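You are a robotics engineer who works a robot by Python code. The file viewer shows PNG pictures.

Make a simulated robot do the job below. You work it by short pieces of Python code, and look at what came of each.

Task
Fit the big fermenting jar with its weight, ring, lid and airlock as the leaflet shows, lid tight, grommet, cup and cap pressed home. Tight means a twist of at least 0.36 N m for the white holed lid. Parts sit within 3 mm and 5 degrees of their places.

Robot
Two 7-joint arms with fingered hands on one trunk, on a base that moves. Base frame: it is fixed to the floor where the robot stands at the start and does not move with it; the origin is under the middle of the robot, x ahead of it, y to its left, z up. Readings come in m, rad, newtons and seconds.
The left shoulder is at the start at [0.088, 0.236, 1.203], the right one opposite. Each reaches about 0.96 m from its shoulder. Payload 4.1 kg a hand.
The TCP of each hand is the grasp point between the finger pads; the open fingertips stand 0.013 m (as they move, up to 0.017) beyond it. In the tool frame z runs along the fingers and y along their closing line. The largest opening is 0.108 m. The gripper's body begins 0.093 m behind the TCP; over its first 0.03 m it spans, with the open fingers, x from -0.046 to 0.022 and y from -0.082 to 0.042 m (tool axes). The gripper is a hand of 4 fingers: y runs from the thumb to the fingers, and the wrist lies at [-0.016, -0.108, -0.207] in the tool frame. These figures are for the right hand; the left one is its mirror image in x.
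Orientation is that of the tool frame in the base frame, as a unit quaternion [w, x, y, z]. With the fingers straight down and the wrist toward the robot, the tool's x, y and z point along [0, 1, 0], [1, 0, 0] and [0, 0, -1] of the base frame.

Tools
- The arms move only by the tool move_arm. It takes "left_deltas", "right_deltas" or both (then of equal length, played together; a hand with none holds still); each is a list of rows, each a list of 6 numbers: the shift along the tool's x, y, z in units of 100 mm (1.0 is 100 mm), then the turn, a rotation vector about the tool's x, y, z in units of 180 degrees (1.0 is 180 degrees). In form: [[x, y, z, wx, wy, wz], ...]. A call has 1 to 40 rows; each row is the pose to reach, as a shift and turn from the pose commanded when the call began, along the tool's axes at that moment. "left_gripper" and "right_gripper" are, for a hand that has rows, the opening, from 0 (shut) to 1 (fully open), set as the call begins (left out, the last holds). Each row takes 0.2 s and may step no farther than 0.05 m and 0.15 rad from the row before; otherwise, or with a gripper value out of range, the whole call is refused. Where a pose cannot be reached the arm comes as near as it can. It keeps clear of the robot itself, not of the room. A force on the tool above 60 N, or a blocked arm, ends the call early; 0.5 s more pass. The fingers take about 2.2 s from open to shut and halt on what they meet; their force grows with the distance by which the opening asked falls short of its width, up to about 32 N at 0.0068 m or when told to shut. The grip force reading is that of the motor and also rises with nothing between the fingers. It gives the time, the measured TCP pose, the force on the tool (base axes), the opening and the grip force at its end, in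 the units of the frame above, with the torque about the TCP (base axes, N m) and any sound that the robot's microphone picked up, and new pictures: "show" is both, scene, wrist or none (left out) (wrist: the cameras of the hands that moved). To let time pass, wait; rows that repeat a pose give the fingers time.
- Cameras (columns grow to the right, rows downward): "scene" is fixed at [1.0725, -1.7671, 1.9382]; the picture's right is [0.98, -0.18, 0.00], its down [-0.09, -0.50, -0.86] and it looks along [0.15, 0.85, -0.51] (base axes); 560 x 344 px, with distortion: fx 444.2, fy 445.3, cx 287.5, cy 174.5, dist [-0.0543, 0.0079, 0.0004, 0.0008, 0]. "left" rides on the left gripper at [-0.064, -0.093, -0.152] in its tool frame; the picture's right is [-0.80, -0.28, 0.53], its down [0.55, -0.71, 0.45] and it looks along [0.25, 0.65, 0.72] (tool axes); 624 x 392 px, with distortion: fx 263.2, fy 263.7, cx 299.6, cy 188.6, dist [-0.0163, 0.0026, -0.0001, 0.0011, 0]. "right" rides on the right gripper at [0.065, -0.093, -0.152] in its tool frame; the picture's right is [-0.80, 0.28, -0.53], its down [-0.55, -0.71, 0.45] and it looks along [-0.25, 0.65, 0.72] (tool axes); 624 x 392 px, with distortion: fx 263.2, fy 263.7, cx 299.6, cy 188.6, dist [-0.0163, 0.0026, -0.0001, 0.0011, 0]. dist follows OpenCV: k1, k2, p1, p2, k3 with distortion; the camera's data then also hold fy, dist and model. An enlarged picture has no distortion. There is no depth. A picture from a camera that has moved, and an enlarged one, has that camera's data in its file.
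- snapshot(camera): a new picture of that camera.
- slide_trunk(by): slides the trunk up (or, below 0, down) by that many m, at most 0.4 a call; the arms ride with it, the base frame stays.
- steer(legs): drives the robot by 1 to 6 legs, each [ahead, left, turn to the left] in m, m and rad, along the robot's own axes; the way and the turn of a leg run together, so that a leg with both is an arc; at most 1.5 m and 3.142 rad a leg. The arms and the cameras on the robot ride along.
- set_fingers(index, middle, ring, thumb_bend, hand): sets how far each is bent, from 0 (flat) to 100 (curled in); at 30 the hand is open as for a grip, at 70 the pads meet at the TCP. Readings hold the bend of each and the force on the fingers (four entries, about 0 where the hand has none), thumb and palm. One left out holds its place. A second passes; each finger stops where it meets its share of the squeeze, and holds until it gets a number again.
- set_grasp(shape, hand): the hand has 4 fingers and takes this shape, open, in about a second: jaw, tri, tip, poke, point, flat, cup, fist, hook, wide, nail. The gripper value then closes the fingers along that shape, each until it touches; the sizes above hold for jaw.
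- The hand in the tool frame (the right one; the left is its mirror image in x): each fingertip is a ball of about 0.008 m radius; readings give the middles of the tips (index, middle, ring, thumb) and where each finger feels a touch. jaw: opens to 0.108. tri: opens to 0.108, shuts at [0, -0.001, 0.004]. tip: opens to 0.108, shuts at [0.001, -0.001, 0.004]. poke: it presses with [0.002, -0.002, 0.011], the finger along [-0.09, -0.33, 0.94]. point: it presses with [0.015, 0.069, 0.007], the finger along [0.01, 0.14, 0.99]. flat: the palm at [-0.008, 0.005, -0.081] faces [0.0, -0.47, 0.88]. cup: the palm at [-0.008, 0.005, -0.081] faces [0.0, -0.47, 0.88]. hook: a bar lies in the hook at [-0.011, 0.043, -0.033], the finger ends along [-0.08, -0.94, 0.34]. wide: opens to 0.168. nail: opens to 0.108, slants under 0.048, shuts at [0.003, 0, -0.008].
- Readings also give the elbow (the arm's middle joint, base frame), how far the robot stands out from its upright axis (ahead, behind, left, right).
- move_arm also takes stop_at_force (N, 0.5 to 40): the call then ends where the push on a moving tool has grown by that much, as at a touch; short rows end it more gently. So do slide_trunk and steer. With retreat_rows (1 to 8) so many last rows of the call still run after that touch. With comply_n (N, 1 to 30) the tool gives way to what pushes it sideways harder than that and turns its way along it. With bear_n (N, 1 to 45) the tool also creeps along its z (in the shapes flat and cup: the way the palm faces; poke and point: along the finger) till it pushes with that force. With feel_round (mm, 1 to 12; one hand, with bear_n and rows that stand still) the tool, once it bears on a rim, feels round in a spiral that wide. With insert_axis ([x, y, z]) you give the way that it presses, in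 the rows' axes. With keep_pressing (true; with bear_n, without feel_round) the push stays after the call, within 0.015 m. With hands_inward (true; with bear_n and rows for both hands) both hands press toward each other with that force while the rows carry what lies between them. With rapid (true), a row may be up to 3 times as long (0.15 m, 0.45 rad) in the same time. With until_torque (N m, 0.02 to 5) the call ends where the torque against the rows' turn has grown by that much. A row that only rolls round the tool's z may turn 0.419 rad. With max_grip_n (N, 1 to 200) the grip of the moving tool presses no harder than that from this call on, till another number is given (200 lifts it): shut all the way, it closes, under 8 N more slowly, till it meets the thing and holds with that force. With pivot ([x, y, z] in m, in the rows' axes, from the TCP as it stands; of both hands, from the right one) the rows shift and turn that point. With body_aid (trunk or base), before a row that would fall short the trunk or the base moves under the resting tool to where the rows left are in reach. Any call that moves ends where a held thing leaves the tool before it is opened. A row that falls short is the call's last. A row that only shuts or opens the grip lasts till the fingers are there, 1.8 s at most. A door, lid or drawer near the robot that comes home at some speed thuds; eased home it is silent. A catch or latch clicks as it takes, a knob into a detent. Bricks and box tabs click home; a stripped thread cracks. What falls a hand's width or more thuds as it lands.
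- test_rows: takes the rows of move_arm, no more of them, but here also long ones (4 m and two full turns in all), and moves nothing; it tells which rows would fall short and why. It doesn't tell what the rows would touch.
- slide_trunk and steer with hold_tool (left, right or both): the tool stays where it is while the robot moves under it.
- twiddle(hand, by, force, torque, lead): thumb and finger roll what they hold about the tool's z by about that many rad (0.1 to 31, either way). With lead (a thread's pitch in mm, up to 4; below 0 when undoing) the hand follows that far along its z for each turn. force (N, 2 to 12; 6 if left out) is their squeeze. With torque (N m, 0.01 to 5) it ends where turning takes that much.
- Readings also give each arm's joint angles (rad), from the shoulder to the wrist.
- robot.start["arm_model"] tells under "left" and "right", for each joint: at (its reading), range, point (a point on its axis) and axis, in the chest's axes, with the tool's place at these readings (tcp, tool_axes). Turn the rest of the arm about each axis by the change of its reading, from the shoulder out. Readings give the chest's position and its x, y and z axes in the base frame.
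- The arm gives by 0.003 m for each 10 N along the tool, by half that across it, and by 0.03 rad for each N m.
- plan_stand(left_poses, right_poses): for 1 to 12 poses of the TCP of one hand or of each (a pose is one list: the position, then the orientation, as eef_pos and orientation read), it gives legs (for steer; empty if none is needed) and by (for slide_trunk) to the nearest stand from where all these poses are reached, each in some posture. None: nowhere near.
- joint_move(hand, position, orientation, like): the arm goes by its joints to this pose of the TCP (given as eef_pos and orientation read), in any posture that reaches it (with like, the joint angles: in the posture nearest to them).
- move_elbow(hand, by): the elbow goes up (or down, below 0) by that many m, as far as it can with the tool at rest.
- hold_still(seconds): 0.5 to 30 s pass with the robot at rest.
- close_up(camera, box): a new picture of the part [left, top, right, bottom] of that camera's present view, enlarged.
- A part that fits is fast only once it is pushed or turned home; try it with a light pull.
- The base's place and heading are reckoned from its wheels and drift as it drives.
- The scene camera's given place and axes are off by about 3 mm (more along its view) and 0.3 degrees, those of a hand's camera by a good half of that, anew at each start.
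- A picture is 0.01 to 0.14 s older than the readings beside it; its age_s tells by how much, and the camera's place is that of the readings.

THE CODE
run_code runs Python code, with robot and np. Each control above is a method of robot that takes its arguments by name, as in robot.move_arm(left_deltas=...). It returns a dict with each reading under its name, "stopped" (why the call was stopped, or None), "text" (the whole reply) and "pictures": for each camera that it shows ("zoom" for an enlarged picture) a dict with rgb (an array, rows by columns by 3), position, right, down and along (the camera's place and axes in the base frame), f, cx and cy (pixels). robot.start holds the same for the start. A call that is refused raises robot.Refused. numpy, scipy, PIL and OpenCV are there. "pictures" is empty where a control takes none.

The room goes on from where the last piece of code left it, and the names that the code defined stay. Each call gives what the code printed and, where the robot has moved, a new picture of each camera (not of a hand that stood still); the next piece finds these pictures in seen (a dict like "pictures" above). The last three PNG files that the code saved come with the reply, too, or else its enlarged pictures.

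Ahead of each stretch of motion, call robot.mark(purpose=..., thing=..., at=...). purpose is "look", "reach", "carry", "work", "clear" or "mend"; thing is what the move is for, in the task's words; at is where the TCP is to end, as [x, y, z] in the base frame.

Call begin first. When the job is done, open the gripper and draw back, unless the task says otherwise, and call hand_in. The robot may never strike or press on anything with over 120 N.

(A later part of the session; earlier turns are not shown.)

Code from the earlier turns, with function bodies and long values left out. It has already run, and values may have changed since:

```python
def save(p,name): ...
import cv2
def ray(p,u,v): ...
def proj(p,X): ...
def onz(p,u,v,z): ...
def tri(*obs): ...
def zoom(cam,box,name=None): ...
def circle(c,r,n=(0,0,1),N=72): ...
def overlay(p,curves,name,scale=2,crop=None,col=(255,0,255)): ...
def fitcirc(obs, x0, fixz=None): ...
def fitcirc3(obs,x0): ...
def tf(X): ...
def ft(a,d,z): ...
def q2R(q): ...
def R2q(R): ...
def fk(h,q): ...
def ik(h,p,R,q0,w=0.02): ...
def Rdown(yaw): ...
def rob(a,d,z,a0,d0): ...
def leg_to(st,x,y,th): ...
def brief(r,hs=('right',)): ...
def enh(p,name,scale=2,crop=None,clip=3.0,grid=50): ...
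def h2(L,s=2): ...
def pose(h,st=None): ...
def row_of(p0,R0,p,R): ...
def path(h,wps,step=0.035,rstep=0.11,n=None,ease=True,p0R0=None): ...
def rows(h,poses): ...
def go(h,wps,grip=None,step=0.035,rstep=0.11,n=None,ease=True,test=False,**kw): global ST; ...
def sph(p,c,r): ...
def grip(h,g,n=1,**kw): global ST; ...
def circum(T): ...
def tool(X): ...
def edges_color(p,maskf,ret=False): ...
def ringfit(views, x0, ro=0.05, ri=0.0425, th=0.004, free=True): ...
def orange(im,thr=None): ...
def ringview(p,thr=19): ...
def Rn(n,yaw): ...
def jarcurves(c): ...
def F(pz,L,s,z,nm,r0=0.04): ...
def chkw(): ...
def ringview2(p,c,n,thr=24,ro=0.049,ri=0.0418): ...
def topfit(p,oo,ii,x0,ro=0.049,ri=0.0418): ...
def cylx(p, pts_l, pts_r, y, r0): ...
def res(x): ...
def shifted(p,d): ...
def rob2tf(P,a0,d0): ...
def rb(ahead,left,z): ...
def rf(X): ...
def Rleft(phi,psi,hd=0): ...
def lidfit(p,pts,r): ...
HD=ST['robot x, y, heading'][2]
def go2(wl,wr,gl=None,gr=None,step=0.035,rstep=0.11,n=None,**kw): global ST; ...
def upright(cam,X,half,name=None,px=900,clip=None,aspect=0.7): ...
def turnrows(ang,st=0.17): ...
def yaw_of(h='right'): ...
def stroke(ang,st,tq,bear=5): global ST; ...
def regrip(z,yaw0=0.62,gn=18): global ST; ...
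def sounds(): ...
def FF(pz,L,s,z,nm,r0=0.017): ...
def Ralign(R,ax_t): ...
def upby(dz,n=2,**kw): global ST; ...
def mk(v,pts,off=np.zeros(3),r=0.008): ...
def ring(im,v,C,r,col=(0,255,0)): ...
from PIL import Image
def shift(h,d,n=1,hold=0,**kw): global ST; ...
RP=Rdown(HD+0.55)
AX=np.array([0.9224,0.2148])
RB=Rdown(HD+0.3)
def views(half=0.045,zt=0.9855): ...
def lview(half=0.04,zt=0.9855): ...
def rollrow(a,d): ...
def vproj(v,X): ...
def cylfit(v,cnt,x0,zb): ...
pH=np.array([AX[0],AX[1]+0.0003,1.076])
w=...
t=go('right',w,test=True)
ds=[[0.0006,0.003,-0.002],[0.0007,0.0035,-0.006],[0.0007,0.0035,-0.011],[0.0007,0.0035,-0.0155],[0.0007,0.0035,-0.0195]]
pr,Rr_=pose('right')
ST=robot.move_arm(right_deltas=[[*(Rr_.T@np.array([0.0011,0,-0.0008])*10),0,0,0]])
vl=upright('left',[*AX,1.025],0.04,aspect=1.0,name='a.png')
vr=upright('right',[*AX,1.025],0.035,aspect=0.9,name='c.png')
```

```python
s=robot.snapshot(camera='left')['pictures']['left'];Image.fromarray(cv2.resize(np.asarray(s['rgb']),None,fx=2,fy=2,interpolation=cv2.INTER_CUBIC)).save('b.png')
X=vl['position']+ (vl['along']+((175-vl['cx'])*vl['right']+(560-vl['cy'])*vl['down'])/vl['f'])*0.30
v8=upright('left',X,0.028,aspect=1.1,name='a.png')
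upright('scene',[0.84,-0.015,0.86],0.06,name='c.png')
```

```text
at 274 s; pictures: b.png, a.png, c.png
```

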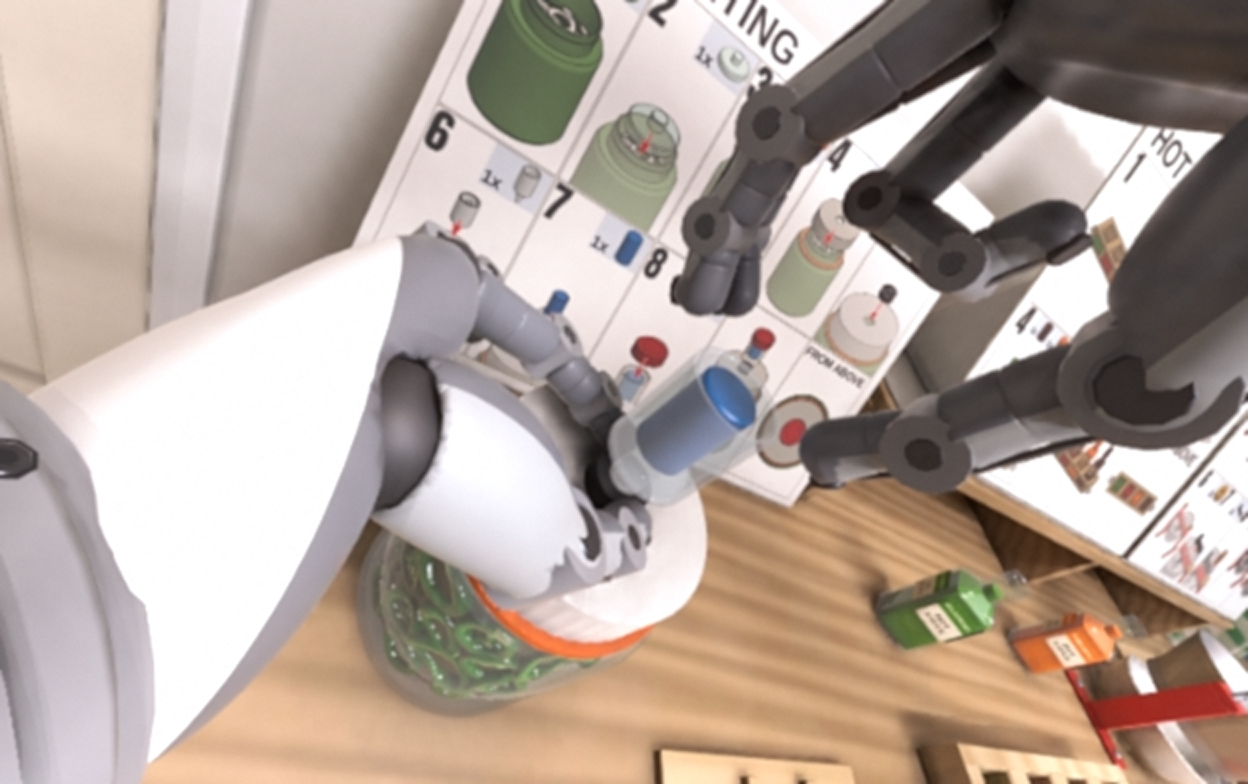

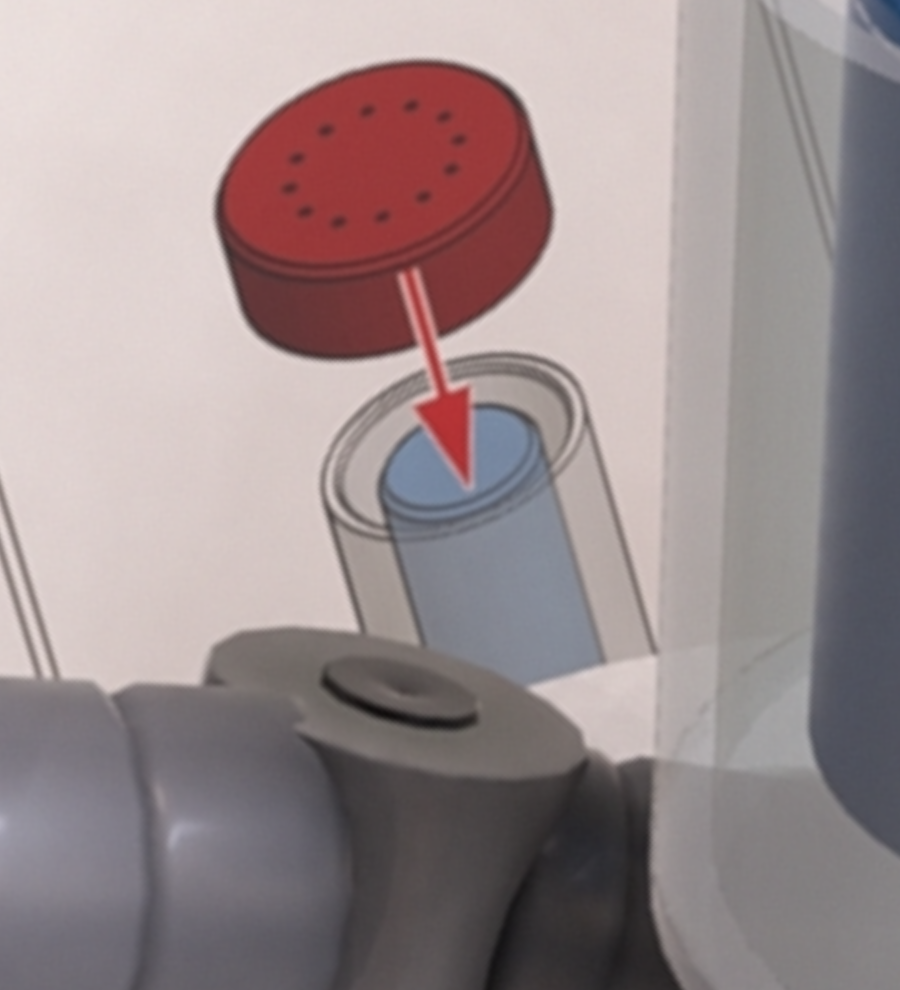

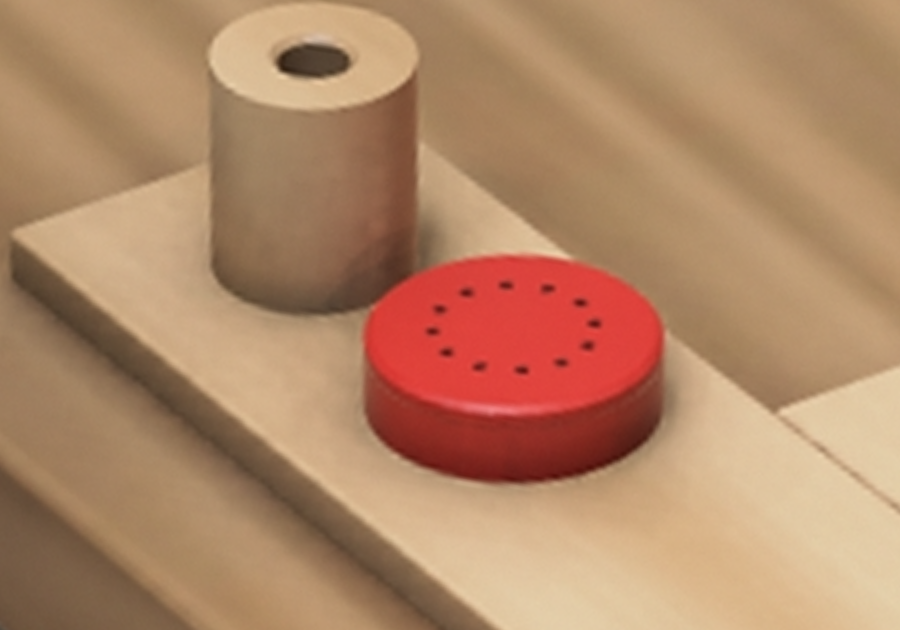

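```python
CAP=np.array([0.8296,-0.0124,0.861])
RC=Rdown(HD+0.3)
w=[(np.array([0.918,0.175,1.068]),Rdown(HD+0.52)),(np.array([0.865,0.045,1.0]),Rdown(HD+0.36)),(CAP+[0,0,0.04],RC)]
t=go('right',w,test=True)
if 'every row is in reach' in t['text']:
    robot.mark(purpose='reach',thing='red cap',at=[float(CAP[0]),float(CAP[1]),0.8645])
    go('right',w,grip=0.54);sounds();print(ST['left_contact_force'],ST['left_finger forces'],ST['right_fingertips'])
    vc=upright('right',CAP-[0,0,0.002],0.055,px=1100)
    pr,Rr_=pose('right');print('cam in tool',Rr_.T@(vc['position']-pr))
    tips=[pr+Rr_@np.array(t) for t in ST['right_fingertips']]
    im=mk(vc,[tips[0],tips[1],tips[3]],r=0.007);ring(im,vc,CAP,0.02);ring(im,vc,[CAP[0],CAP[1],0.8495],0.02);Image.fromarray(im).save('c.png')
    vs=upright('scene',[0.846,-0.015,0.875],0.06,name='b.png',aspect=0.9)
    upright('left',[*AX,1.005],0.06,aspect=0.9,name='a.png')
```

```text
12 every row is in reach
right fingertips at the last pose, as now bent (base frame): [[0.835, 0.015, 0.897], [0.85, 0.006, 0.897], [0.849, -0.032, 0.962], [0.817, -0.038, 0.898]]
t 276.5 stopped: None
right pos [0.8289, -0.0132, 0.9009] q [-0.001, 0.262, 0.965, 0.0] F [-0.4, 0.2, 0.6] T [0.0, -0.02, -0.01] w 0.0566 gf 0.0 ff [0.0, 0.1, 0.0, 0.0, 0.1, 0.0] joints [1.553, 0.99, -1.651, 2.484, -2.403, 1.267, -1.412]
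[1.6, -0.1, 2.6] [6.4, 0.0, 0.1, 0.1, 5.9, 0.0] [[0.0083, 0.0368, 0.0045], [-0.0091, 0.0359, 0.0041], [-0.0268, -0.0082, -0.0603], [-0.004, -0.0368, 0.0027]]
cam in tool [ 0.0645 -0.0938 -0.1515]
at 277 s; pictures: scene, right, c.png, b.png, a.png
```

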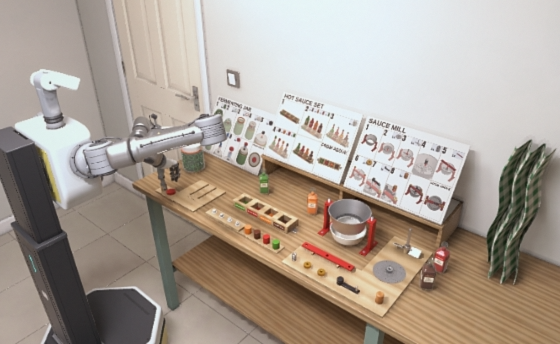

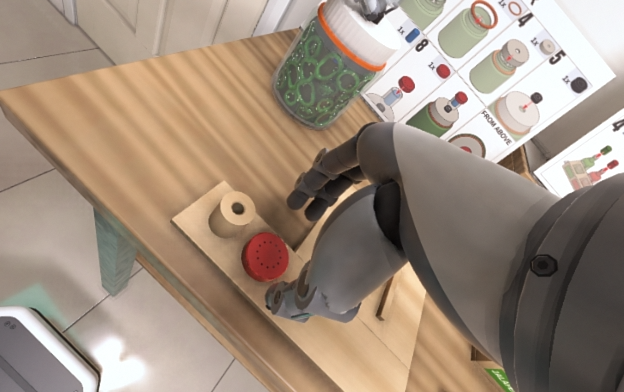

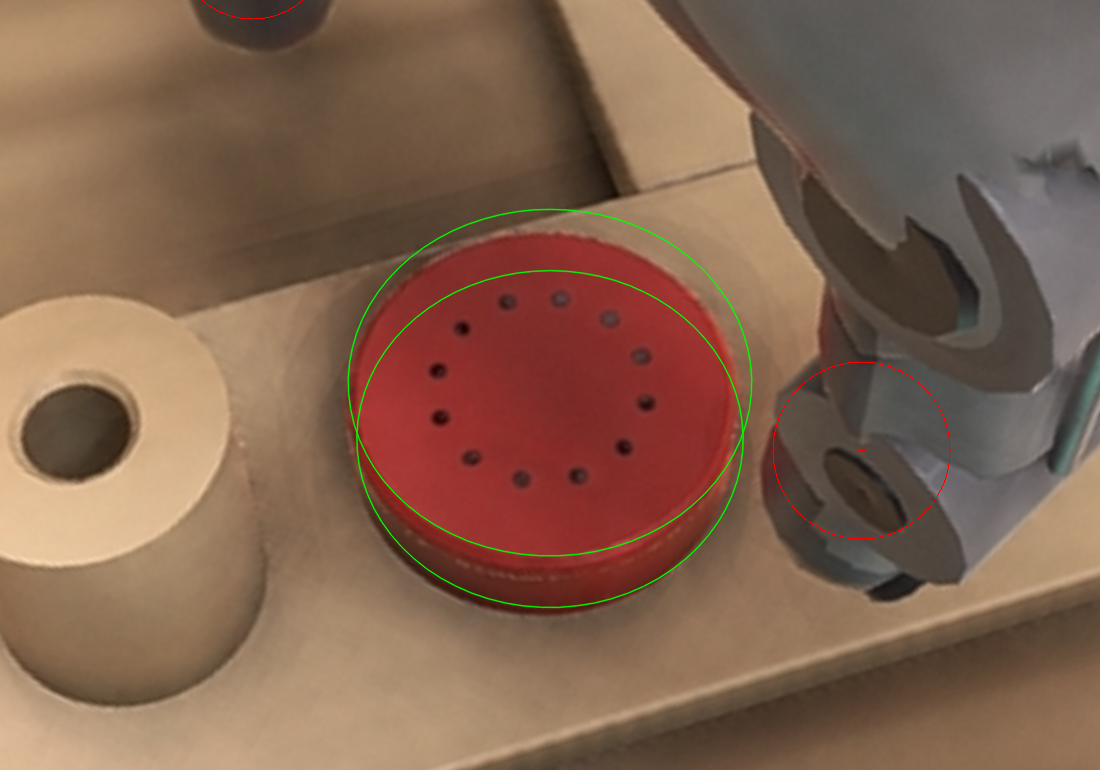

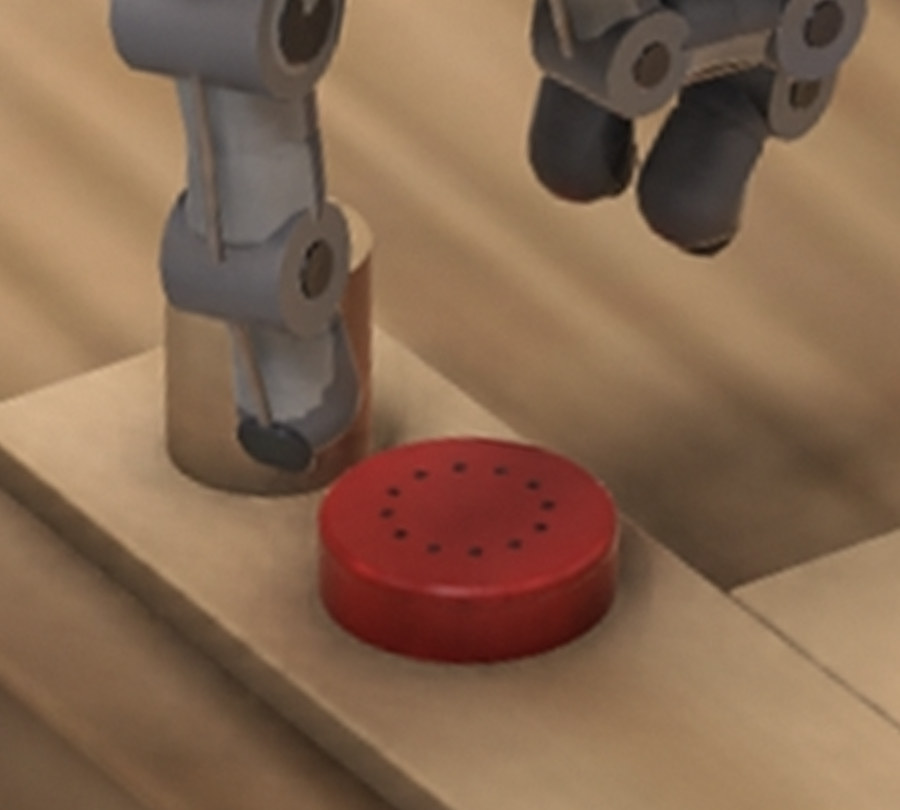

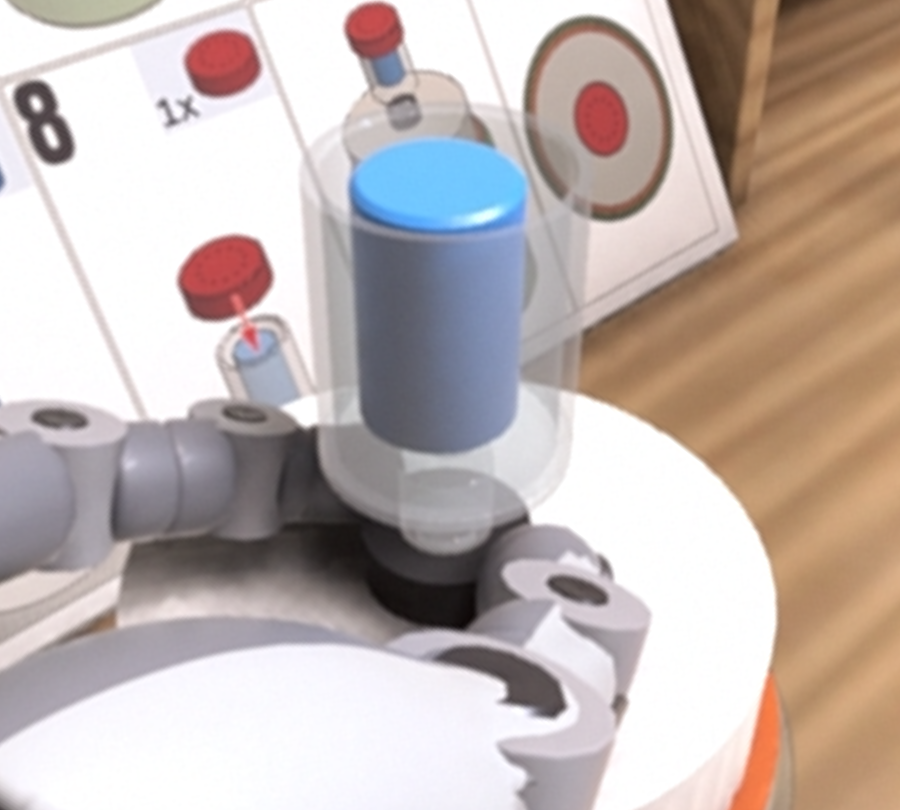

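```python
def vray(v,u,w):
    d=v['along']+((u-v['cx'])*v['right']+(w-v['cy'])*v['down'])/v['f'];return v['position'],d/np.linalg.norm(d)
o,d=vray(vc,541.6,388.2)
pr,Rr_=pose('right');tips=[pr+Rr_@np.array(t) for t in ST['right_fingertips']]
offs=[(np.array(uv)-vproj(vs,X)[0])/7.5 for X,uv in ((tips[0],(580,150)),(tips[1],(692,192)),(tips[3],(308,405)))]
print(np.array(offs),np.mean(offs,0))
for z in (0.857,0.859,0.861,0.863):
    X=o+d*(z-o[2])/d[2];print(X,(np.array([467,509])-vproj(vs,X)[0])/7.5, 'tool',Rr_.T@(X-pr),'dia',(736-351)/vc['f']*((X-o)@vc['along']))
print('scene dia',(617-318)/vs['f']*np.linalg.norm(np.array([0.848,-0.02,0.86])-vs['position']))
```

```text
[[18.1642  3.6815]
 [19.9673  3.9479]
 [17.8648  5.8391]] [18.6654  4.4895]
[ 0.8299 -0.0114  0.857 ] [17.6935  1.5204] tool [-0.      0.0021  0.0439] dia 0.03885989665099339
[ 0.8289 -0.0119  0.859 ] [18.8155  3.0241] tool [0.0006 0.0012 0.0419] dia 0.03846255619443926
[ 0.8278 -0.0124  0.861 ] [19.9388  4.5297] tool [0.0013 0.0002 0.0399] dia 0.03806521573788514
[ 0.8267 -0.0129  0.863 ] [21.0637  6.0372] tool [ 0.0019 -0.0008  0.0379] dia 0.03766787528133101
scene dia 0.0399309549136026
at 277 s; pictures: none, as the robot has not moved
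```

```python
rw=[[0.011*min(1,z/0.015),0.012*min(1,z/0.015),z*10,0,0,0] for z in (0.005,0.010,0.015,0.020,0.025,0.030,0.034,0.0365,0.0385,0.040,0.041)]
ST=robot.move_arm(right_deltas=rw,right_gripper=0.5,stop_at_force=2.5);brief(ST);sounds();print(ST['right_fingertips'],ST.get('right_touch'))
upright('right',CAP-[0,0,0.004],0.045,name='c.png')
upright('scene',[0.848,-0.018,0.86],0.045,name='b.png',aspect=0.8)
```

```text
t 279.0 stopped: None
right pos [0.8289, -0.0124, 0.8603] q [0.0, 0.262, 0.965, -0.001] F [0.6, 0.4, 0.6] T [-0.01, -0.03, -0.02] w 0.0537 gf 0.1 ff [0.0, 0.1, 0.1, 0.1, 0.0, 0.0] joints [1.459, 0.942, -1.688, 2.449, -2.525, 1.279, -1.396]
[[0.0097, 0.0352, 0.0051], [-0.0086, 0.0348, 0.0041], [-0.027, -0.008, -0.059], [-0.0035, -0.035, 0.0029]] None
at 279 s; pictures: scene, right, c.png, b.png
```

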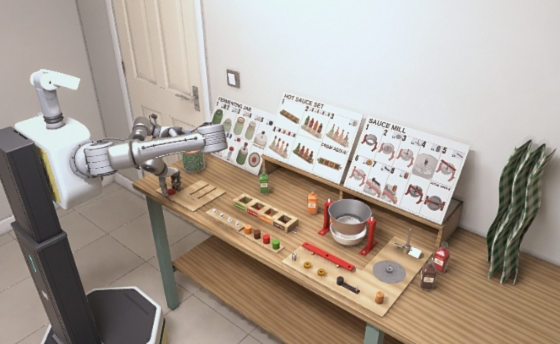

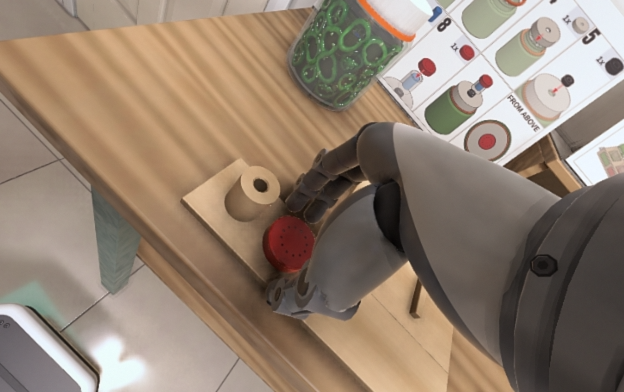

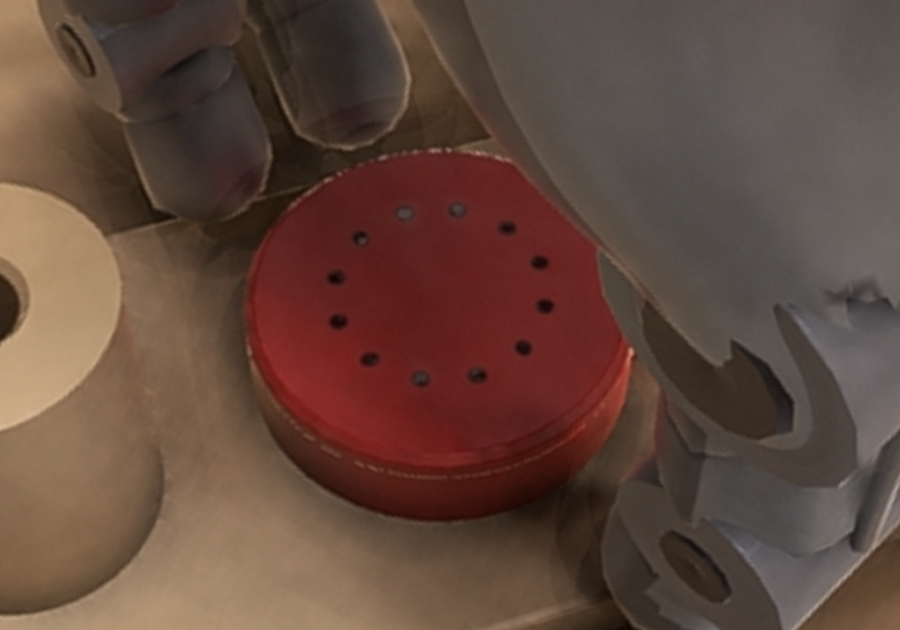

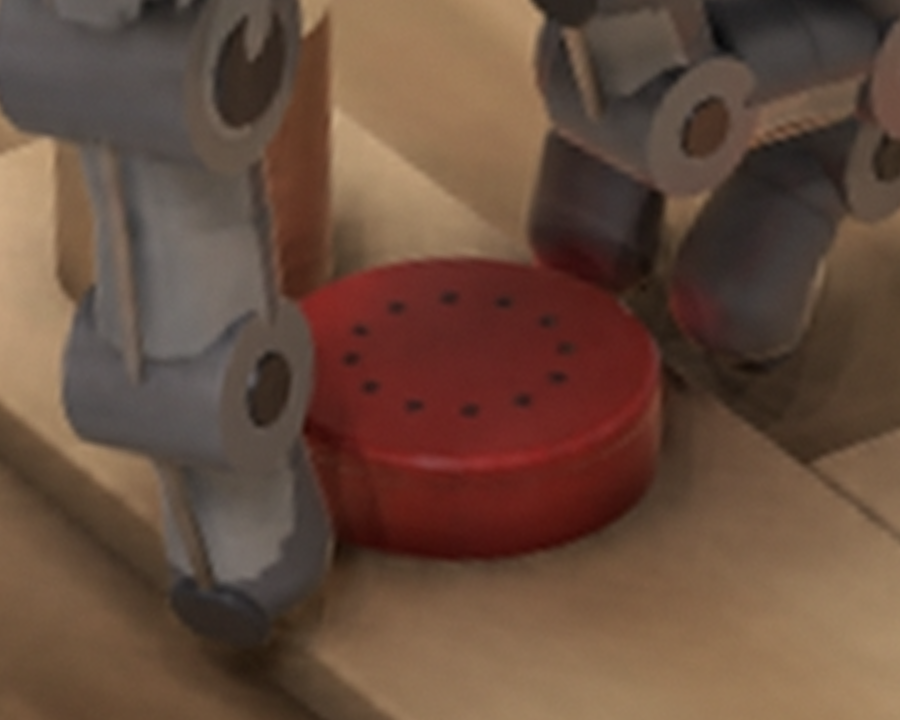

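```python
ST=robot.move_arm(right_deltas=[[0.003,0.0,-0.025,0,0,0]]);brief(ST)
grip('right',0.0,max_grip_n=8);sounds();print(ST.get('right_touch'))
upright('right',CAP-[0,0,0.004],0.045,name='c.png')
upright('scene',[0.848,-0.018,0.86],0.045,name='b.png',aspect=0.8)
```

```text
t 279.7 stopped: None
right pos [0.8289, -0.0107, 0.8629] q [0.0, 0.262, 0.965, 0.0] F [0.7, -0.6, -1.0] T [0.04, 0.02, 0.0] w 0.0537 gf 0.1 ff [0.0, 0.0, 0.0, 0.0, 0.0, 0.0] joints [1.463, 0.944, -1.684, 2.449, -2.519, 1.279, -1.398]
t 281.0 stopped: None
right pos [0.8282, -0.0117, 0.863] q [0.0, 0.262, 0.965, 0.0] F [-0.2, 0.4, 0.3] T [0.03, 0.0, -0.05] w 0.0346 gf 7.8 ff [2.1, 2.4, 0.1, 0.0, 4.4, 0.0] joints [1.464, 0.942, -1.682, 2.449, -2.517, 1.279, -1.398]
[[0.0102, 0.0241, 0.0034], [-0.0094, 0.0242, 0.004], [-0.0267, -0.0077, -0.0608], [-0.0021, -0.0257, 0.003]]
>> left_mean force: [1.97, -0.2, 2.77]
>> right_mean force: [-0.17, 0.1, 0.25]
[[0.007, 0.0183, 0.0044], [-0.0075, 0.0188, 0.0032], None, [-0.0022, -0.0204, 0.0034]]
at 281 s; pictures: scene, right, c.png, b.png
```

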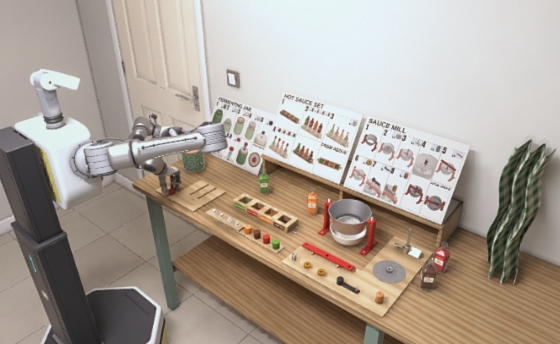

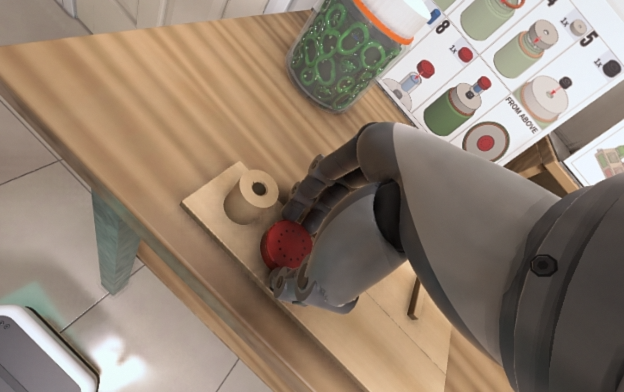

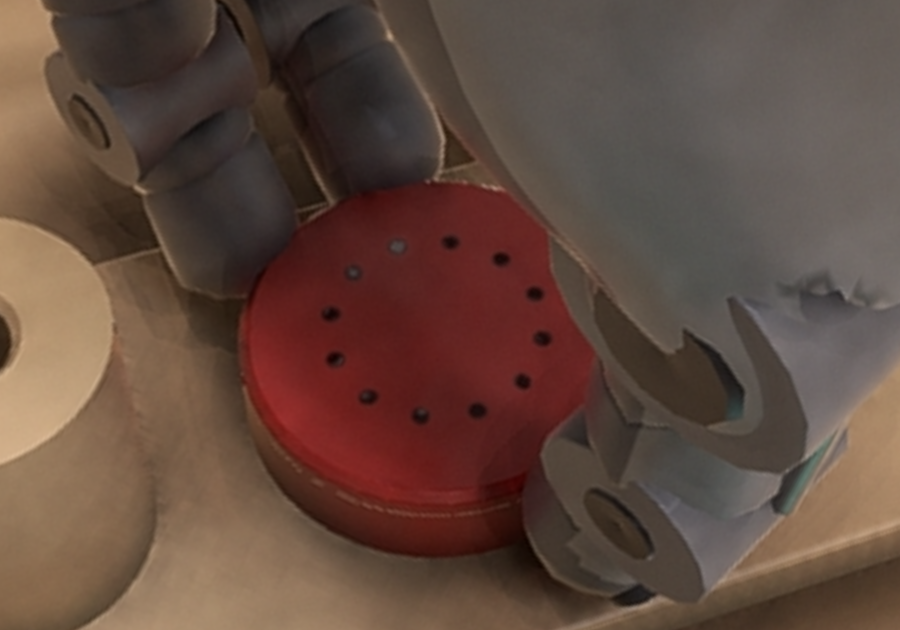

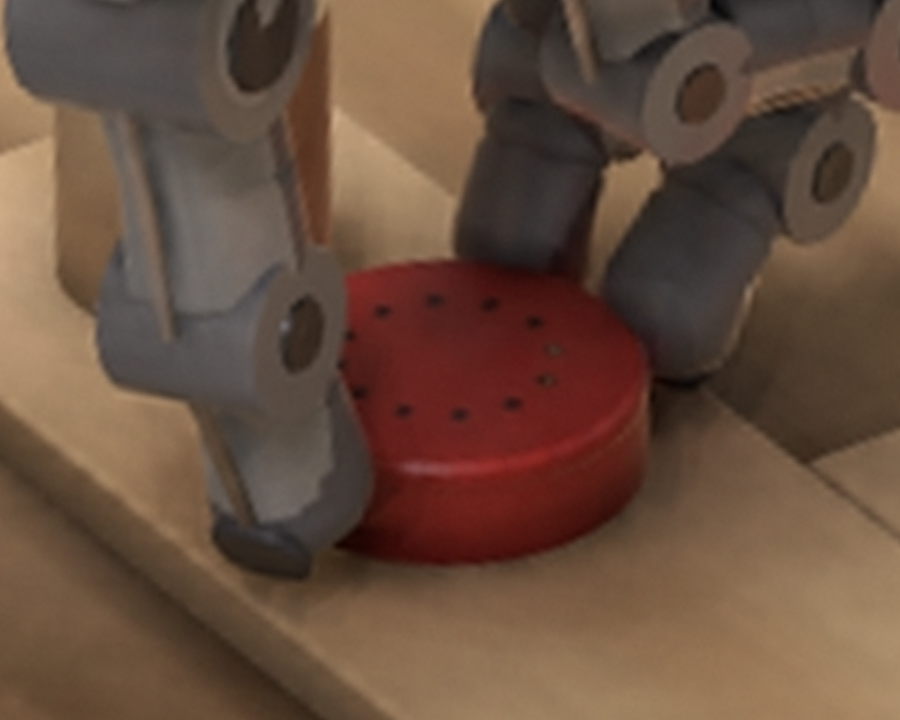

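```python
pr,Rr_=pose('right')
pH=np.array([0.9232,0.2172,1.0605])
w=[(pr+[0,0,0.035],RC),(np.array([0.862,0.04,1.01]),Rdown(HD+0.37)),(np.array([0.912,0.170,1.078]),Rdown(HD+0.52)),(pH+[0,-0.001,0.008],RP),(pH,RP)]
t=go('right',w,test=True)
def cviews(zc=1.045):
    global vl,vs,vr
    vl=upright('left',[*AX,zc],0.04,aspect=0.9,name='a.png')
    vs=upright('scene',[0.9505,0.2,zc],0.04,aspect=0.9,name='b.png')
    vr=upright('right',[*AX,zc],0.04,aspect=0.9,name='c.png')
if 'every row is in reach' in t['text']:
    robot.mark(purpose='carry',thing='red cap',at=[0.9232,0.2172,1.046])
    go('right',w);sounds();print(ST['left_contact_force'],ST['left_finger forces'],ST['right_fingertips'],ST.get('right_touch'))
    cviews()
```

```text
14 every row is in reach
right fingertips at the last pose, as now bent (base frame): [[0.921, 0.244, 1.056], [0.939, 0.238, 1.056], [0.947, 0.203, 1.122], [0.918, 0.192, 1.057]]
t 282.1 stopped: stopped in row 4 (right hand): the held thing left the tool; the commanded pose is now the measured one
right pos [0.8283, -0.0114, 0.897] q [0.0, 0.262, 0.965, 0.0] F [-0.4, 0.4, 0.0] T [-0.03, 0.04, 0.01] w 0.0187 gf 0.0 ff [0.0, 0.1, 0.0, 0.0, 0.1, 0.0] joints [1.532, 0.977, -1.651, 2.475, -2.424, 1.274, -1.412]
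[2.2, 1.2, 1.8] [6.8, 0.0, 0.0, 0.0, 4.7, 0.1] [[0.01, 0.0168, 0.0039], [-0.0088, 0.0167, 0.0046], [-0.0277, -0.009, -0.06], [0.0, -0.017, 0.0035]] None
at 283 s; pictures: scene, right, a.png, b.png, c.png
```

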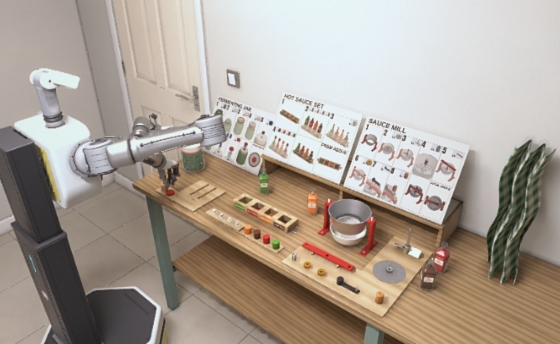

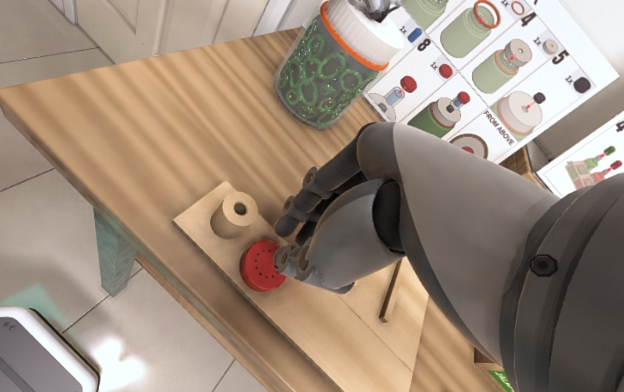

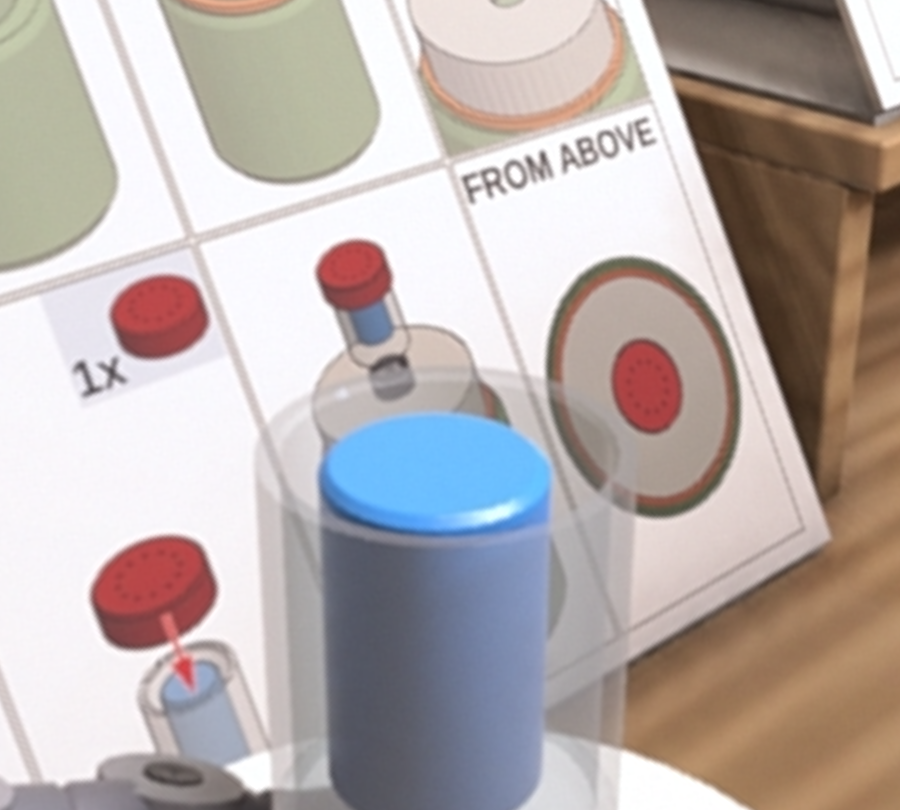

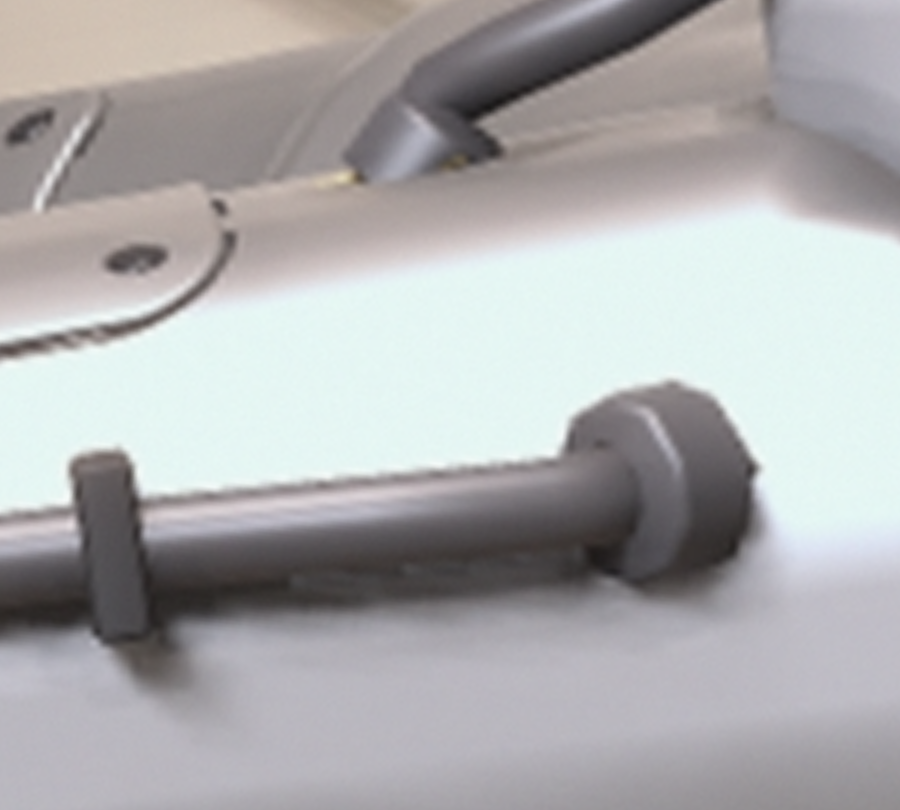

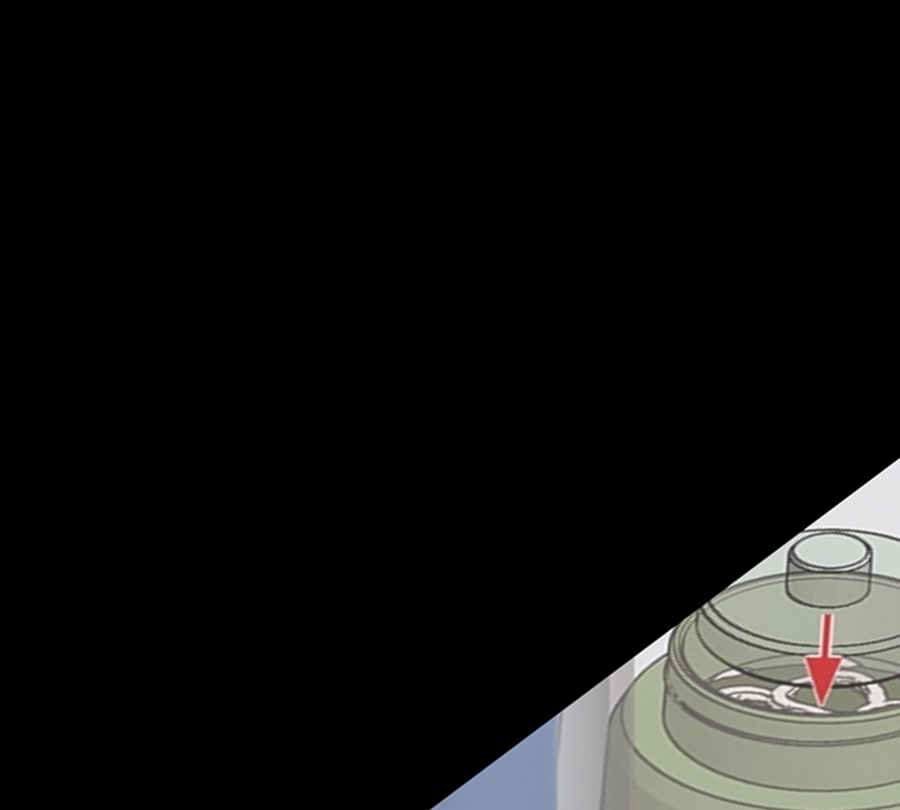

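```python
vc=upright('right',CAP-[0,0,0.002],0.055,px=1100,name='c.png')
pr,Rr_=pose('right');print('cam in tool',Rr_.T@(vc['position']-pr))
vs=upright('scene',[0.848,-0.018,0.87],0.045,name='b.png',aspect=1.0)
def dots(v,c,rad):
    g=v['rgb'].astype(float);red=g[...,0]-0.5*(g[...,1]+g[...,2]);red=cv2.GaussianBlur(red,(0,0),2.0)
    bg=cv2.medianBlur(np.clip(red,0,255).astype(np.uint8),41).astype(float);m=((bg-red)>0.25*bg)&(bg>45)
    n_,lab,stt,cen=cv2.connectedComponentsWithStats(m.astype(np.uint8))
    return np.array([cen[i] for i in range(1,n_) if 25<stt[i,4]<600 and np.linalg.norm(cen[i]-c)<rad])
D=dots(vc,np.array([510,420]),160);print(len(D),D.round(0).tolist(),D.mean(0))
```

```text
cam in tool [ 0.0637 -0.0924 -0.1526]
7 [[495.0, 371.0], [623.0, 392.0], [473.0, 416.0], [479.0, 464.0], [513.0, 503.0], [622.0, 517.0], [565.0, 523.0]] [538.5713 455.3184]
at 283 s; pictures: c.png, b.png
```

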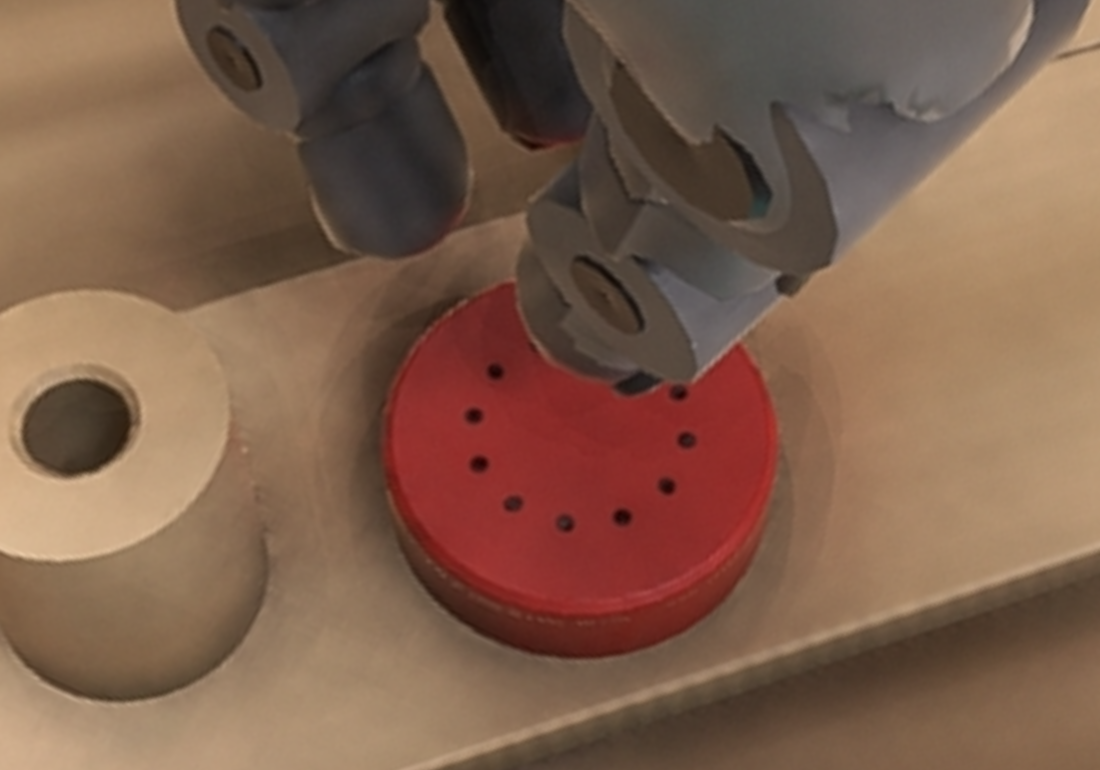

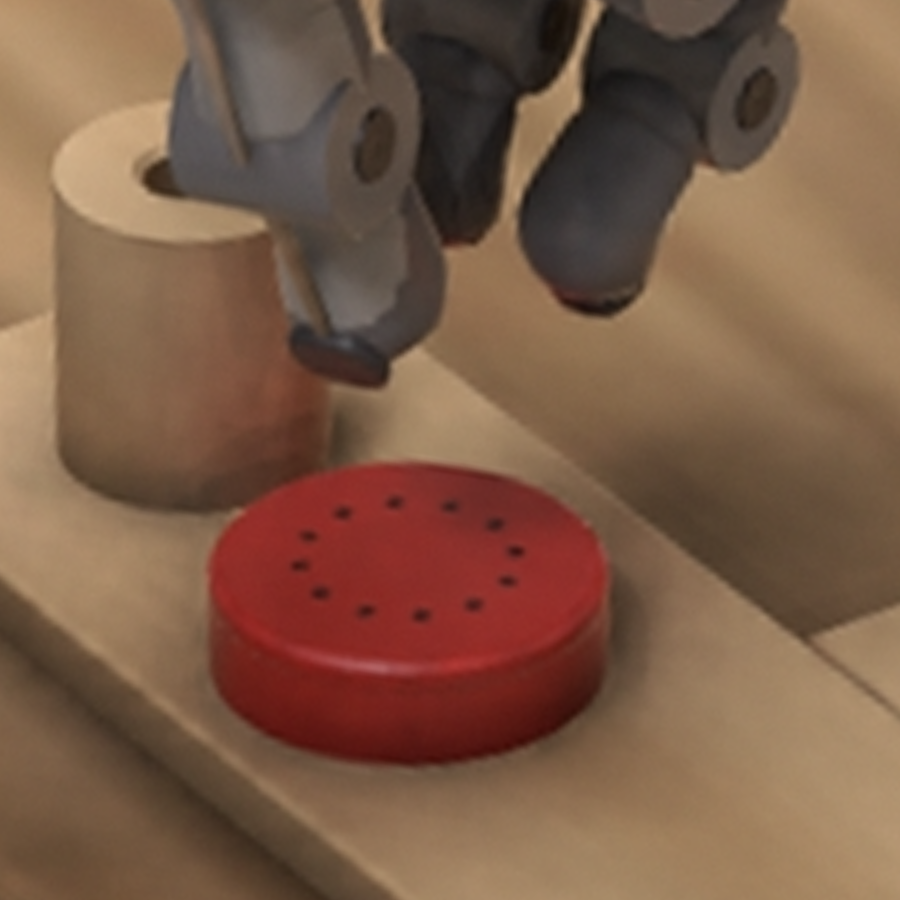

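```python
o,d=vray(vc,580,428.3);X=o+d*(0.859-o[2])/d[2];pr,Rr_=pose('right');print(X,'tool',Rr_.T@(X-pr))
def sc_on(c,half,px,asp,u,w,z):
    o=vs['position'];al=np.array(c)-o;D=np.linalg.norm(al);al/=D;rt=np.cross(al,[0,0,1]);rt/=np.linalg.norm(rt);dn=np.cross(al,rt);f=px/2/(half/D)
    d=al+((u-(px-1)/2)*rt+(w-(int(px*asp)-1)/2)*dn)/f;return o+d*(z-o[2])/d[2]
A0=sc_on([0.846,-0.015,0.875],0.06,900,0.9,467,509,0.864);A1=sc_on([0.848,-0.018,0.87],0.045,900,1.0,408,558.5,0.864)
print('scene shift',A1-A0,'->',np.array([0.8289,-0.0119,0.859])+A1-A0)
```

```text
[ 0.8263 -0.0172  0.859 ] tool [-0.0012 -0.0061  0.038 ]
scene shift [-0.0041 -0.0062  0.    ] -> [ 0.8248 -0.0181  0.859 ]
at 283 s; pictures: none, as the robot has not moved
```

```python
robot.mark(purpose='mend',thing='red cap',at=[0.8247,-0.0182,0.8605])
th=-np.radians(3.5)
rw=[[0.0,-0.078*min(1,z/0.015),z*10,th*min(1,z/0.015)/np.pi,0,0] for z in (0.004,0.009,0.014,0.019,0.024,0.029,0.033,0.035,0.0365,0.0378,0.039)]
ST=robot.move_arm(right_deltas=rw,right_gripper=0.41,stop_at_force=2.5);brief(ST);sounds();print(ST['right_fingertips'],ST.get('right_touch'))
CAP=np.array([0.8255,-0.0177,0.859])
upright('right',CAP-[0,0,0.002],0.045,name='c.png',aspect=0.8)
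upright('scene',[0.8438,-0.024,0.86],0.045,name='b.png',aspect=0.8)
```

```text
t 285.6 stopped: None
right pos [0.8247, -0.0177, 0.8584] q [0.008, 0.262, 0.965, 0.029] F [-0.5, -0.3, 2.1] T [0.04, -0.05, 0.0] w 0.0442 gf 0.1 ff [0.0, 1.5, 0.1, 0.0, 0.3, 0.0] joints [0.826, 0.951, -1.044, 2.501, -2.616, 1.52, -1.876]
[[0.0102, 0.0295, 0.0038], [-0.0086, 0.0299, 0.0045], [-0.0277, -0.009, -0.06], [-0.0017, -0.03, 0.003]] [None, [-0.0137, 0.0275, 0.0128], None, [-0.0039, -0.0264, 0.01]]
at 286 s; pictures: scene, right, c.png, b.png
```

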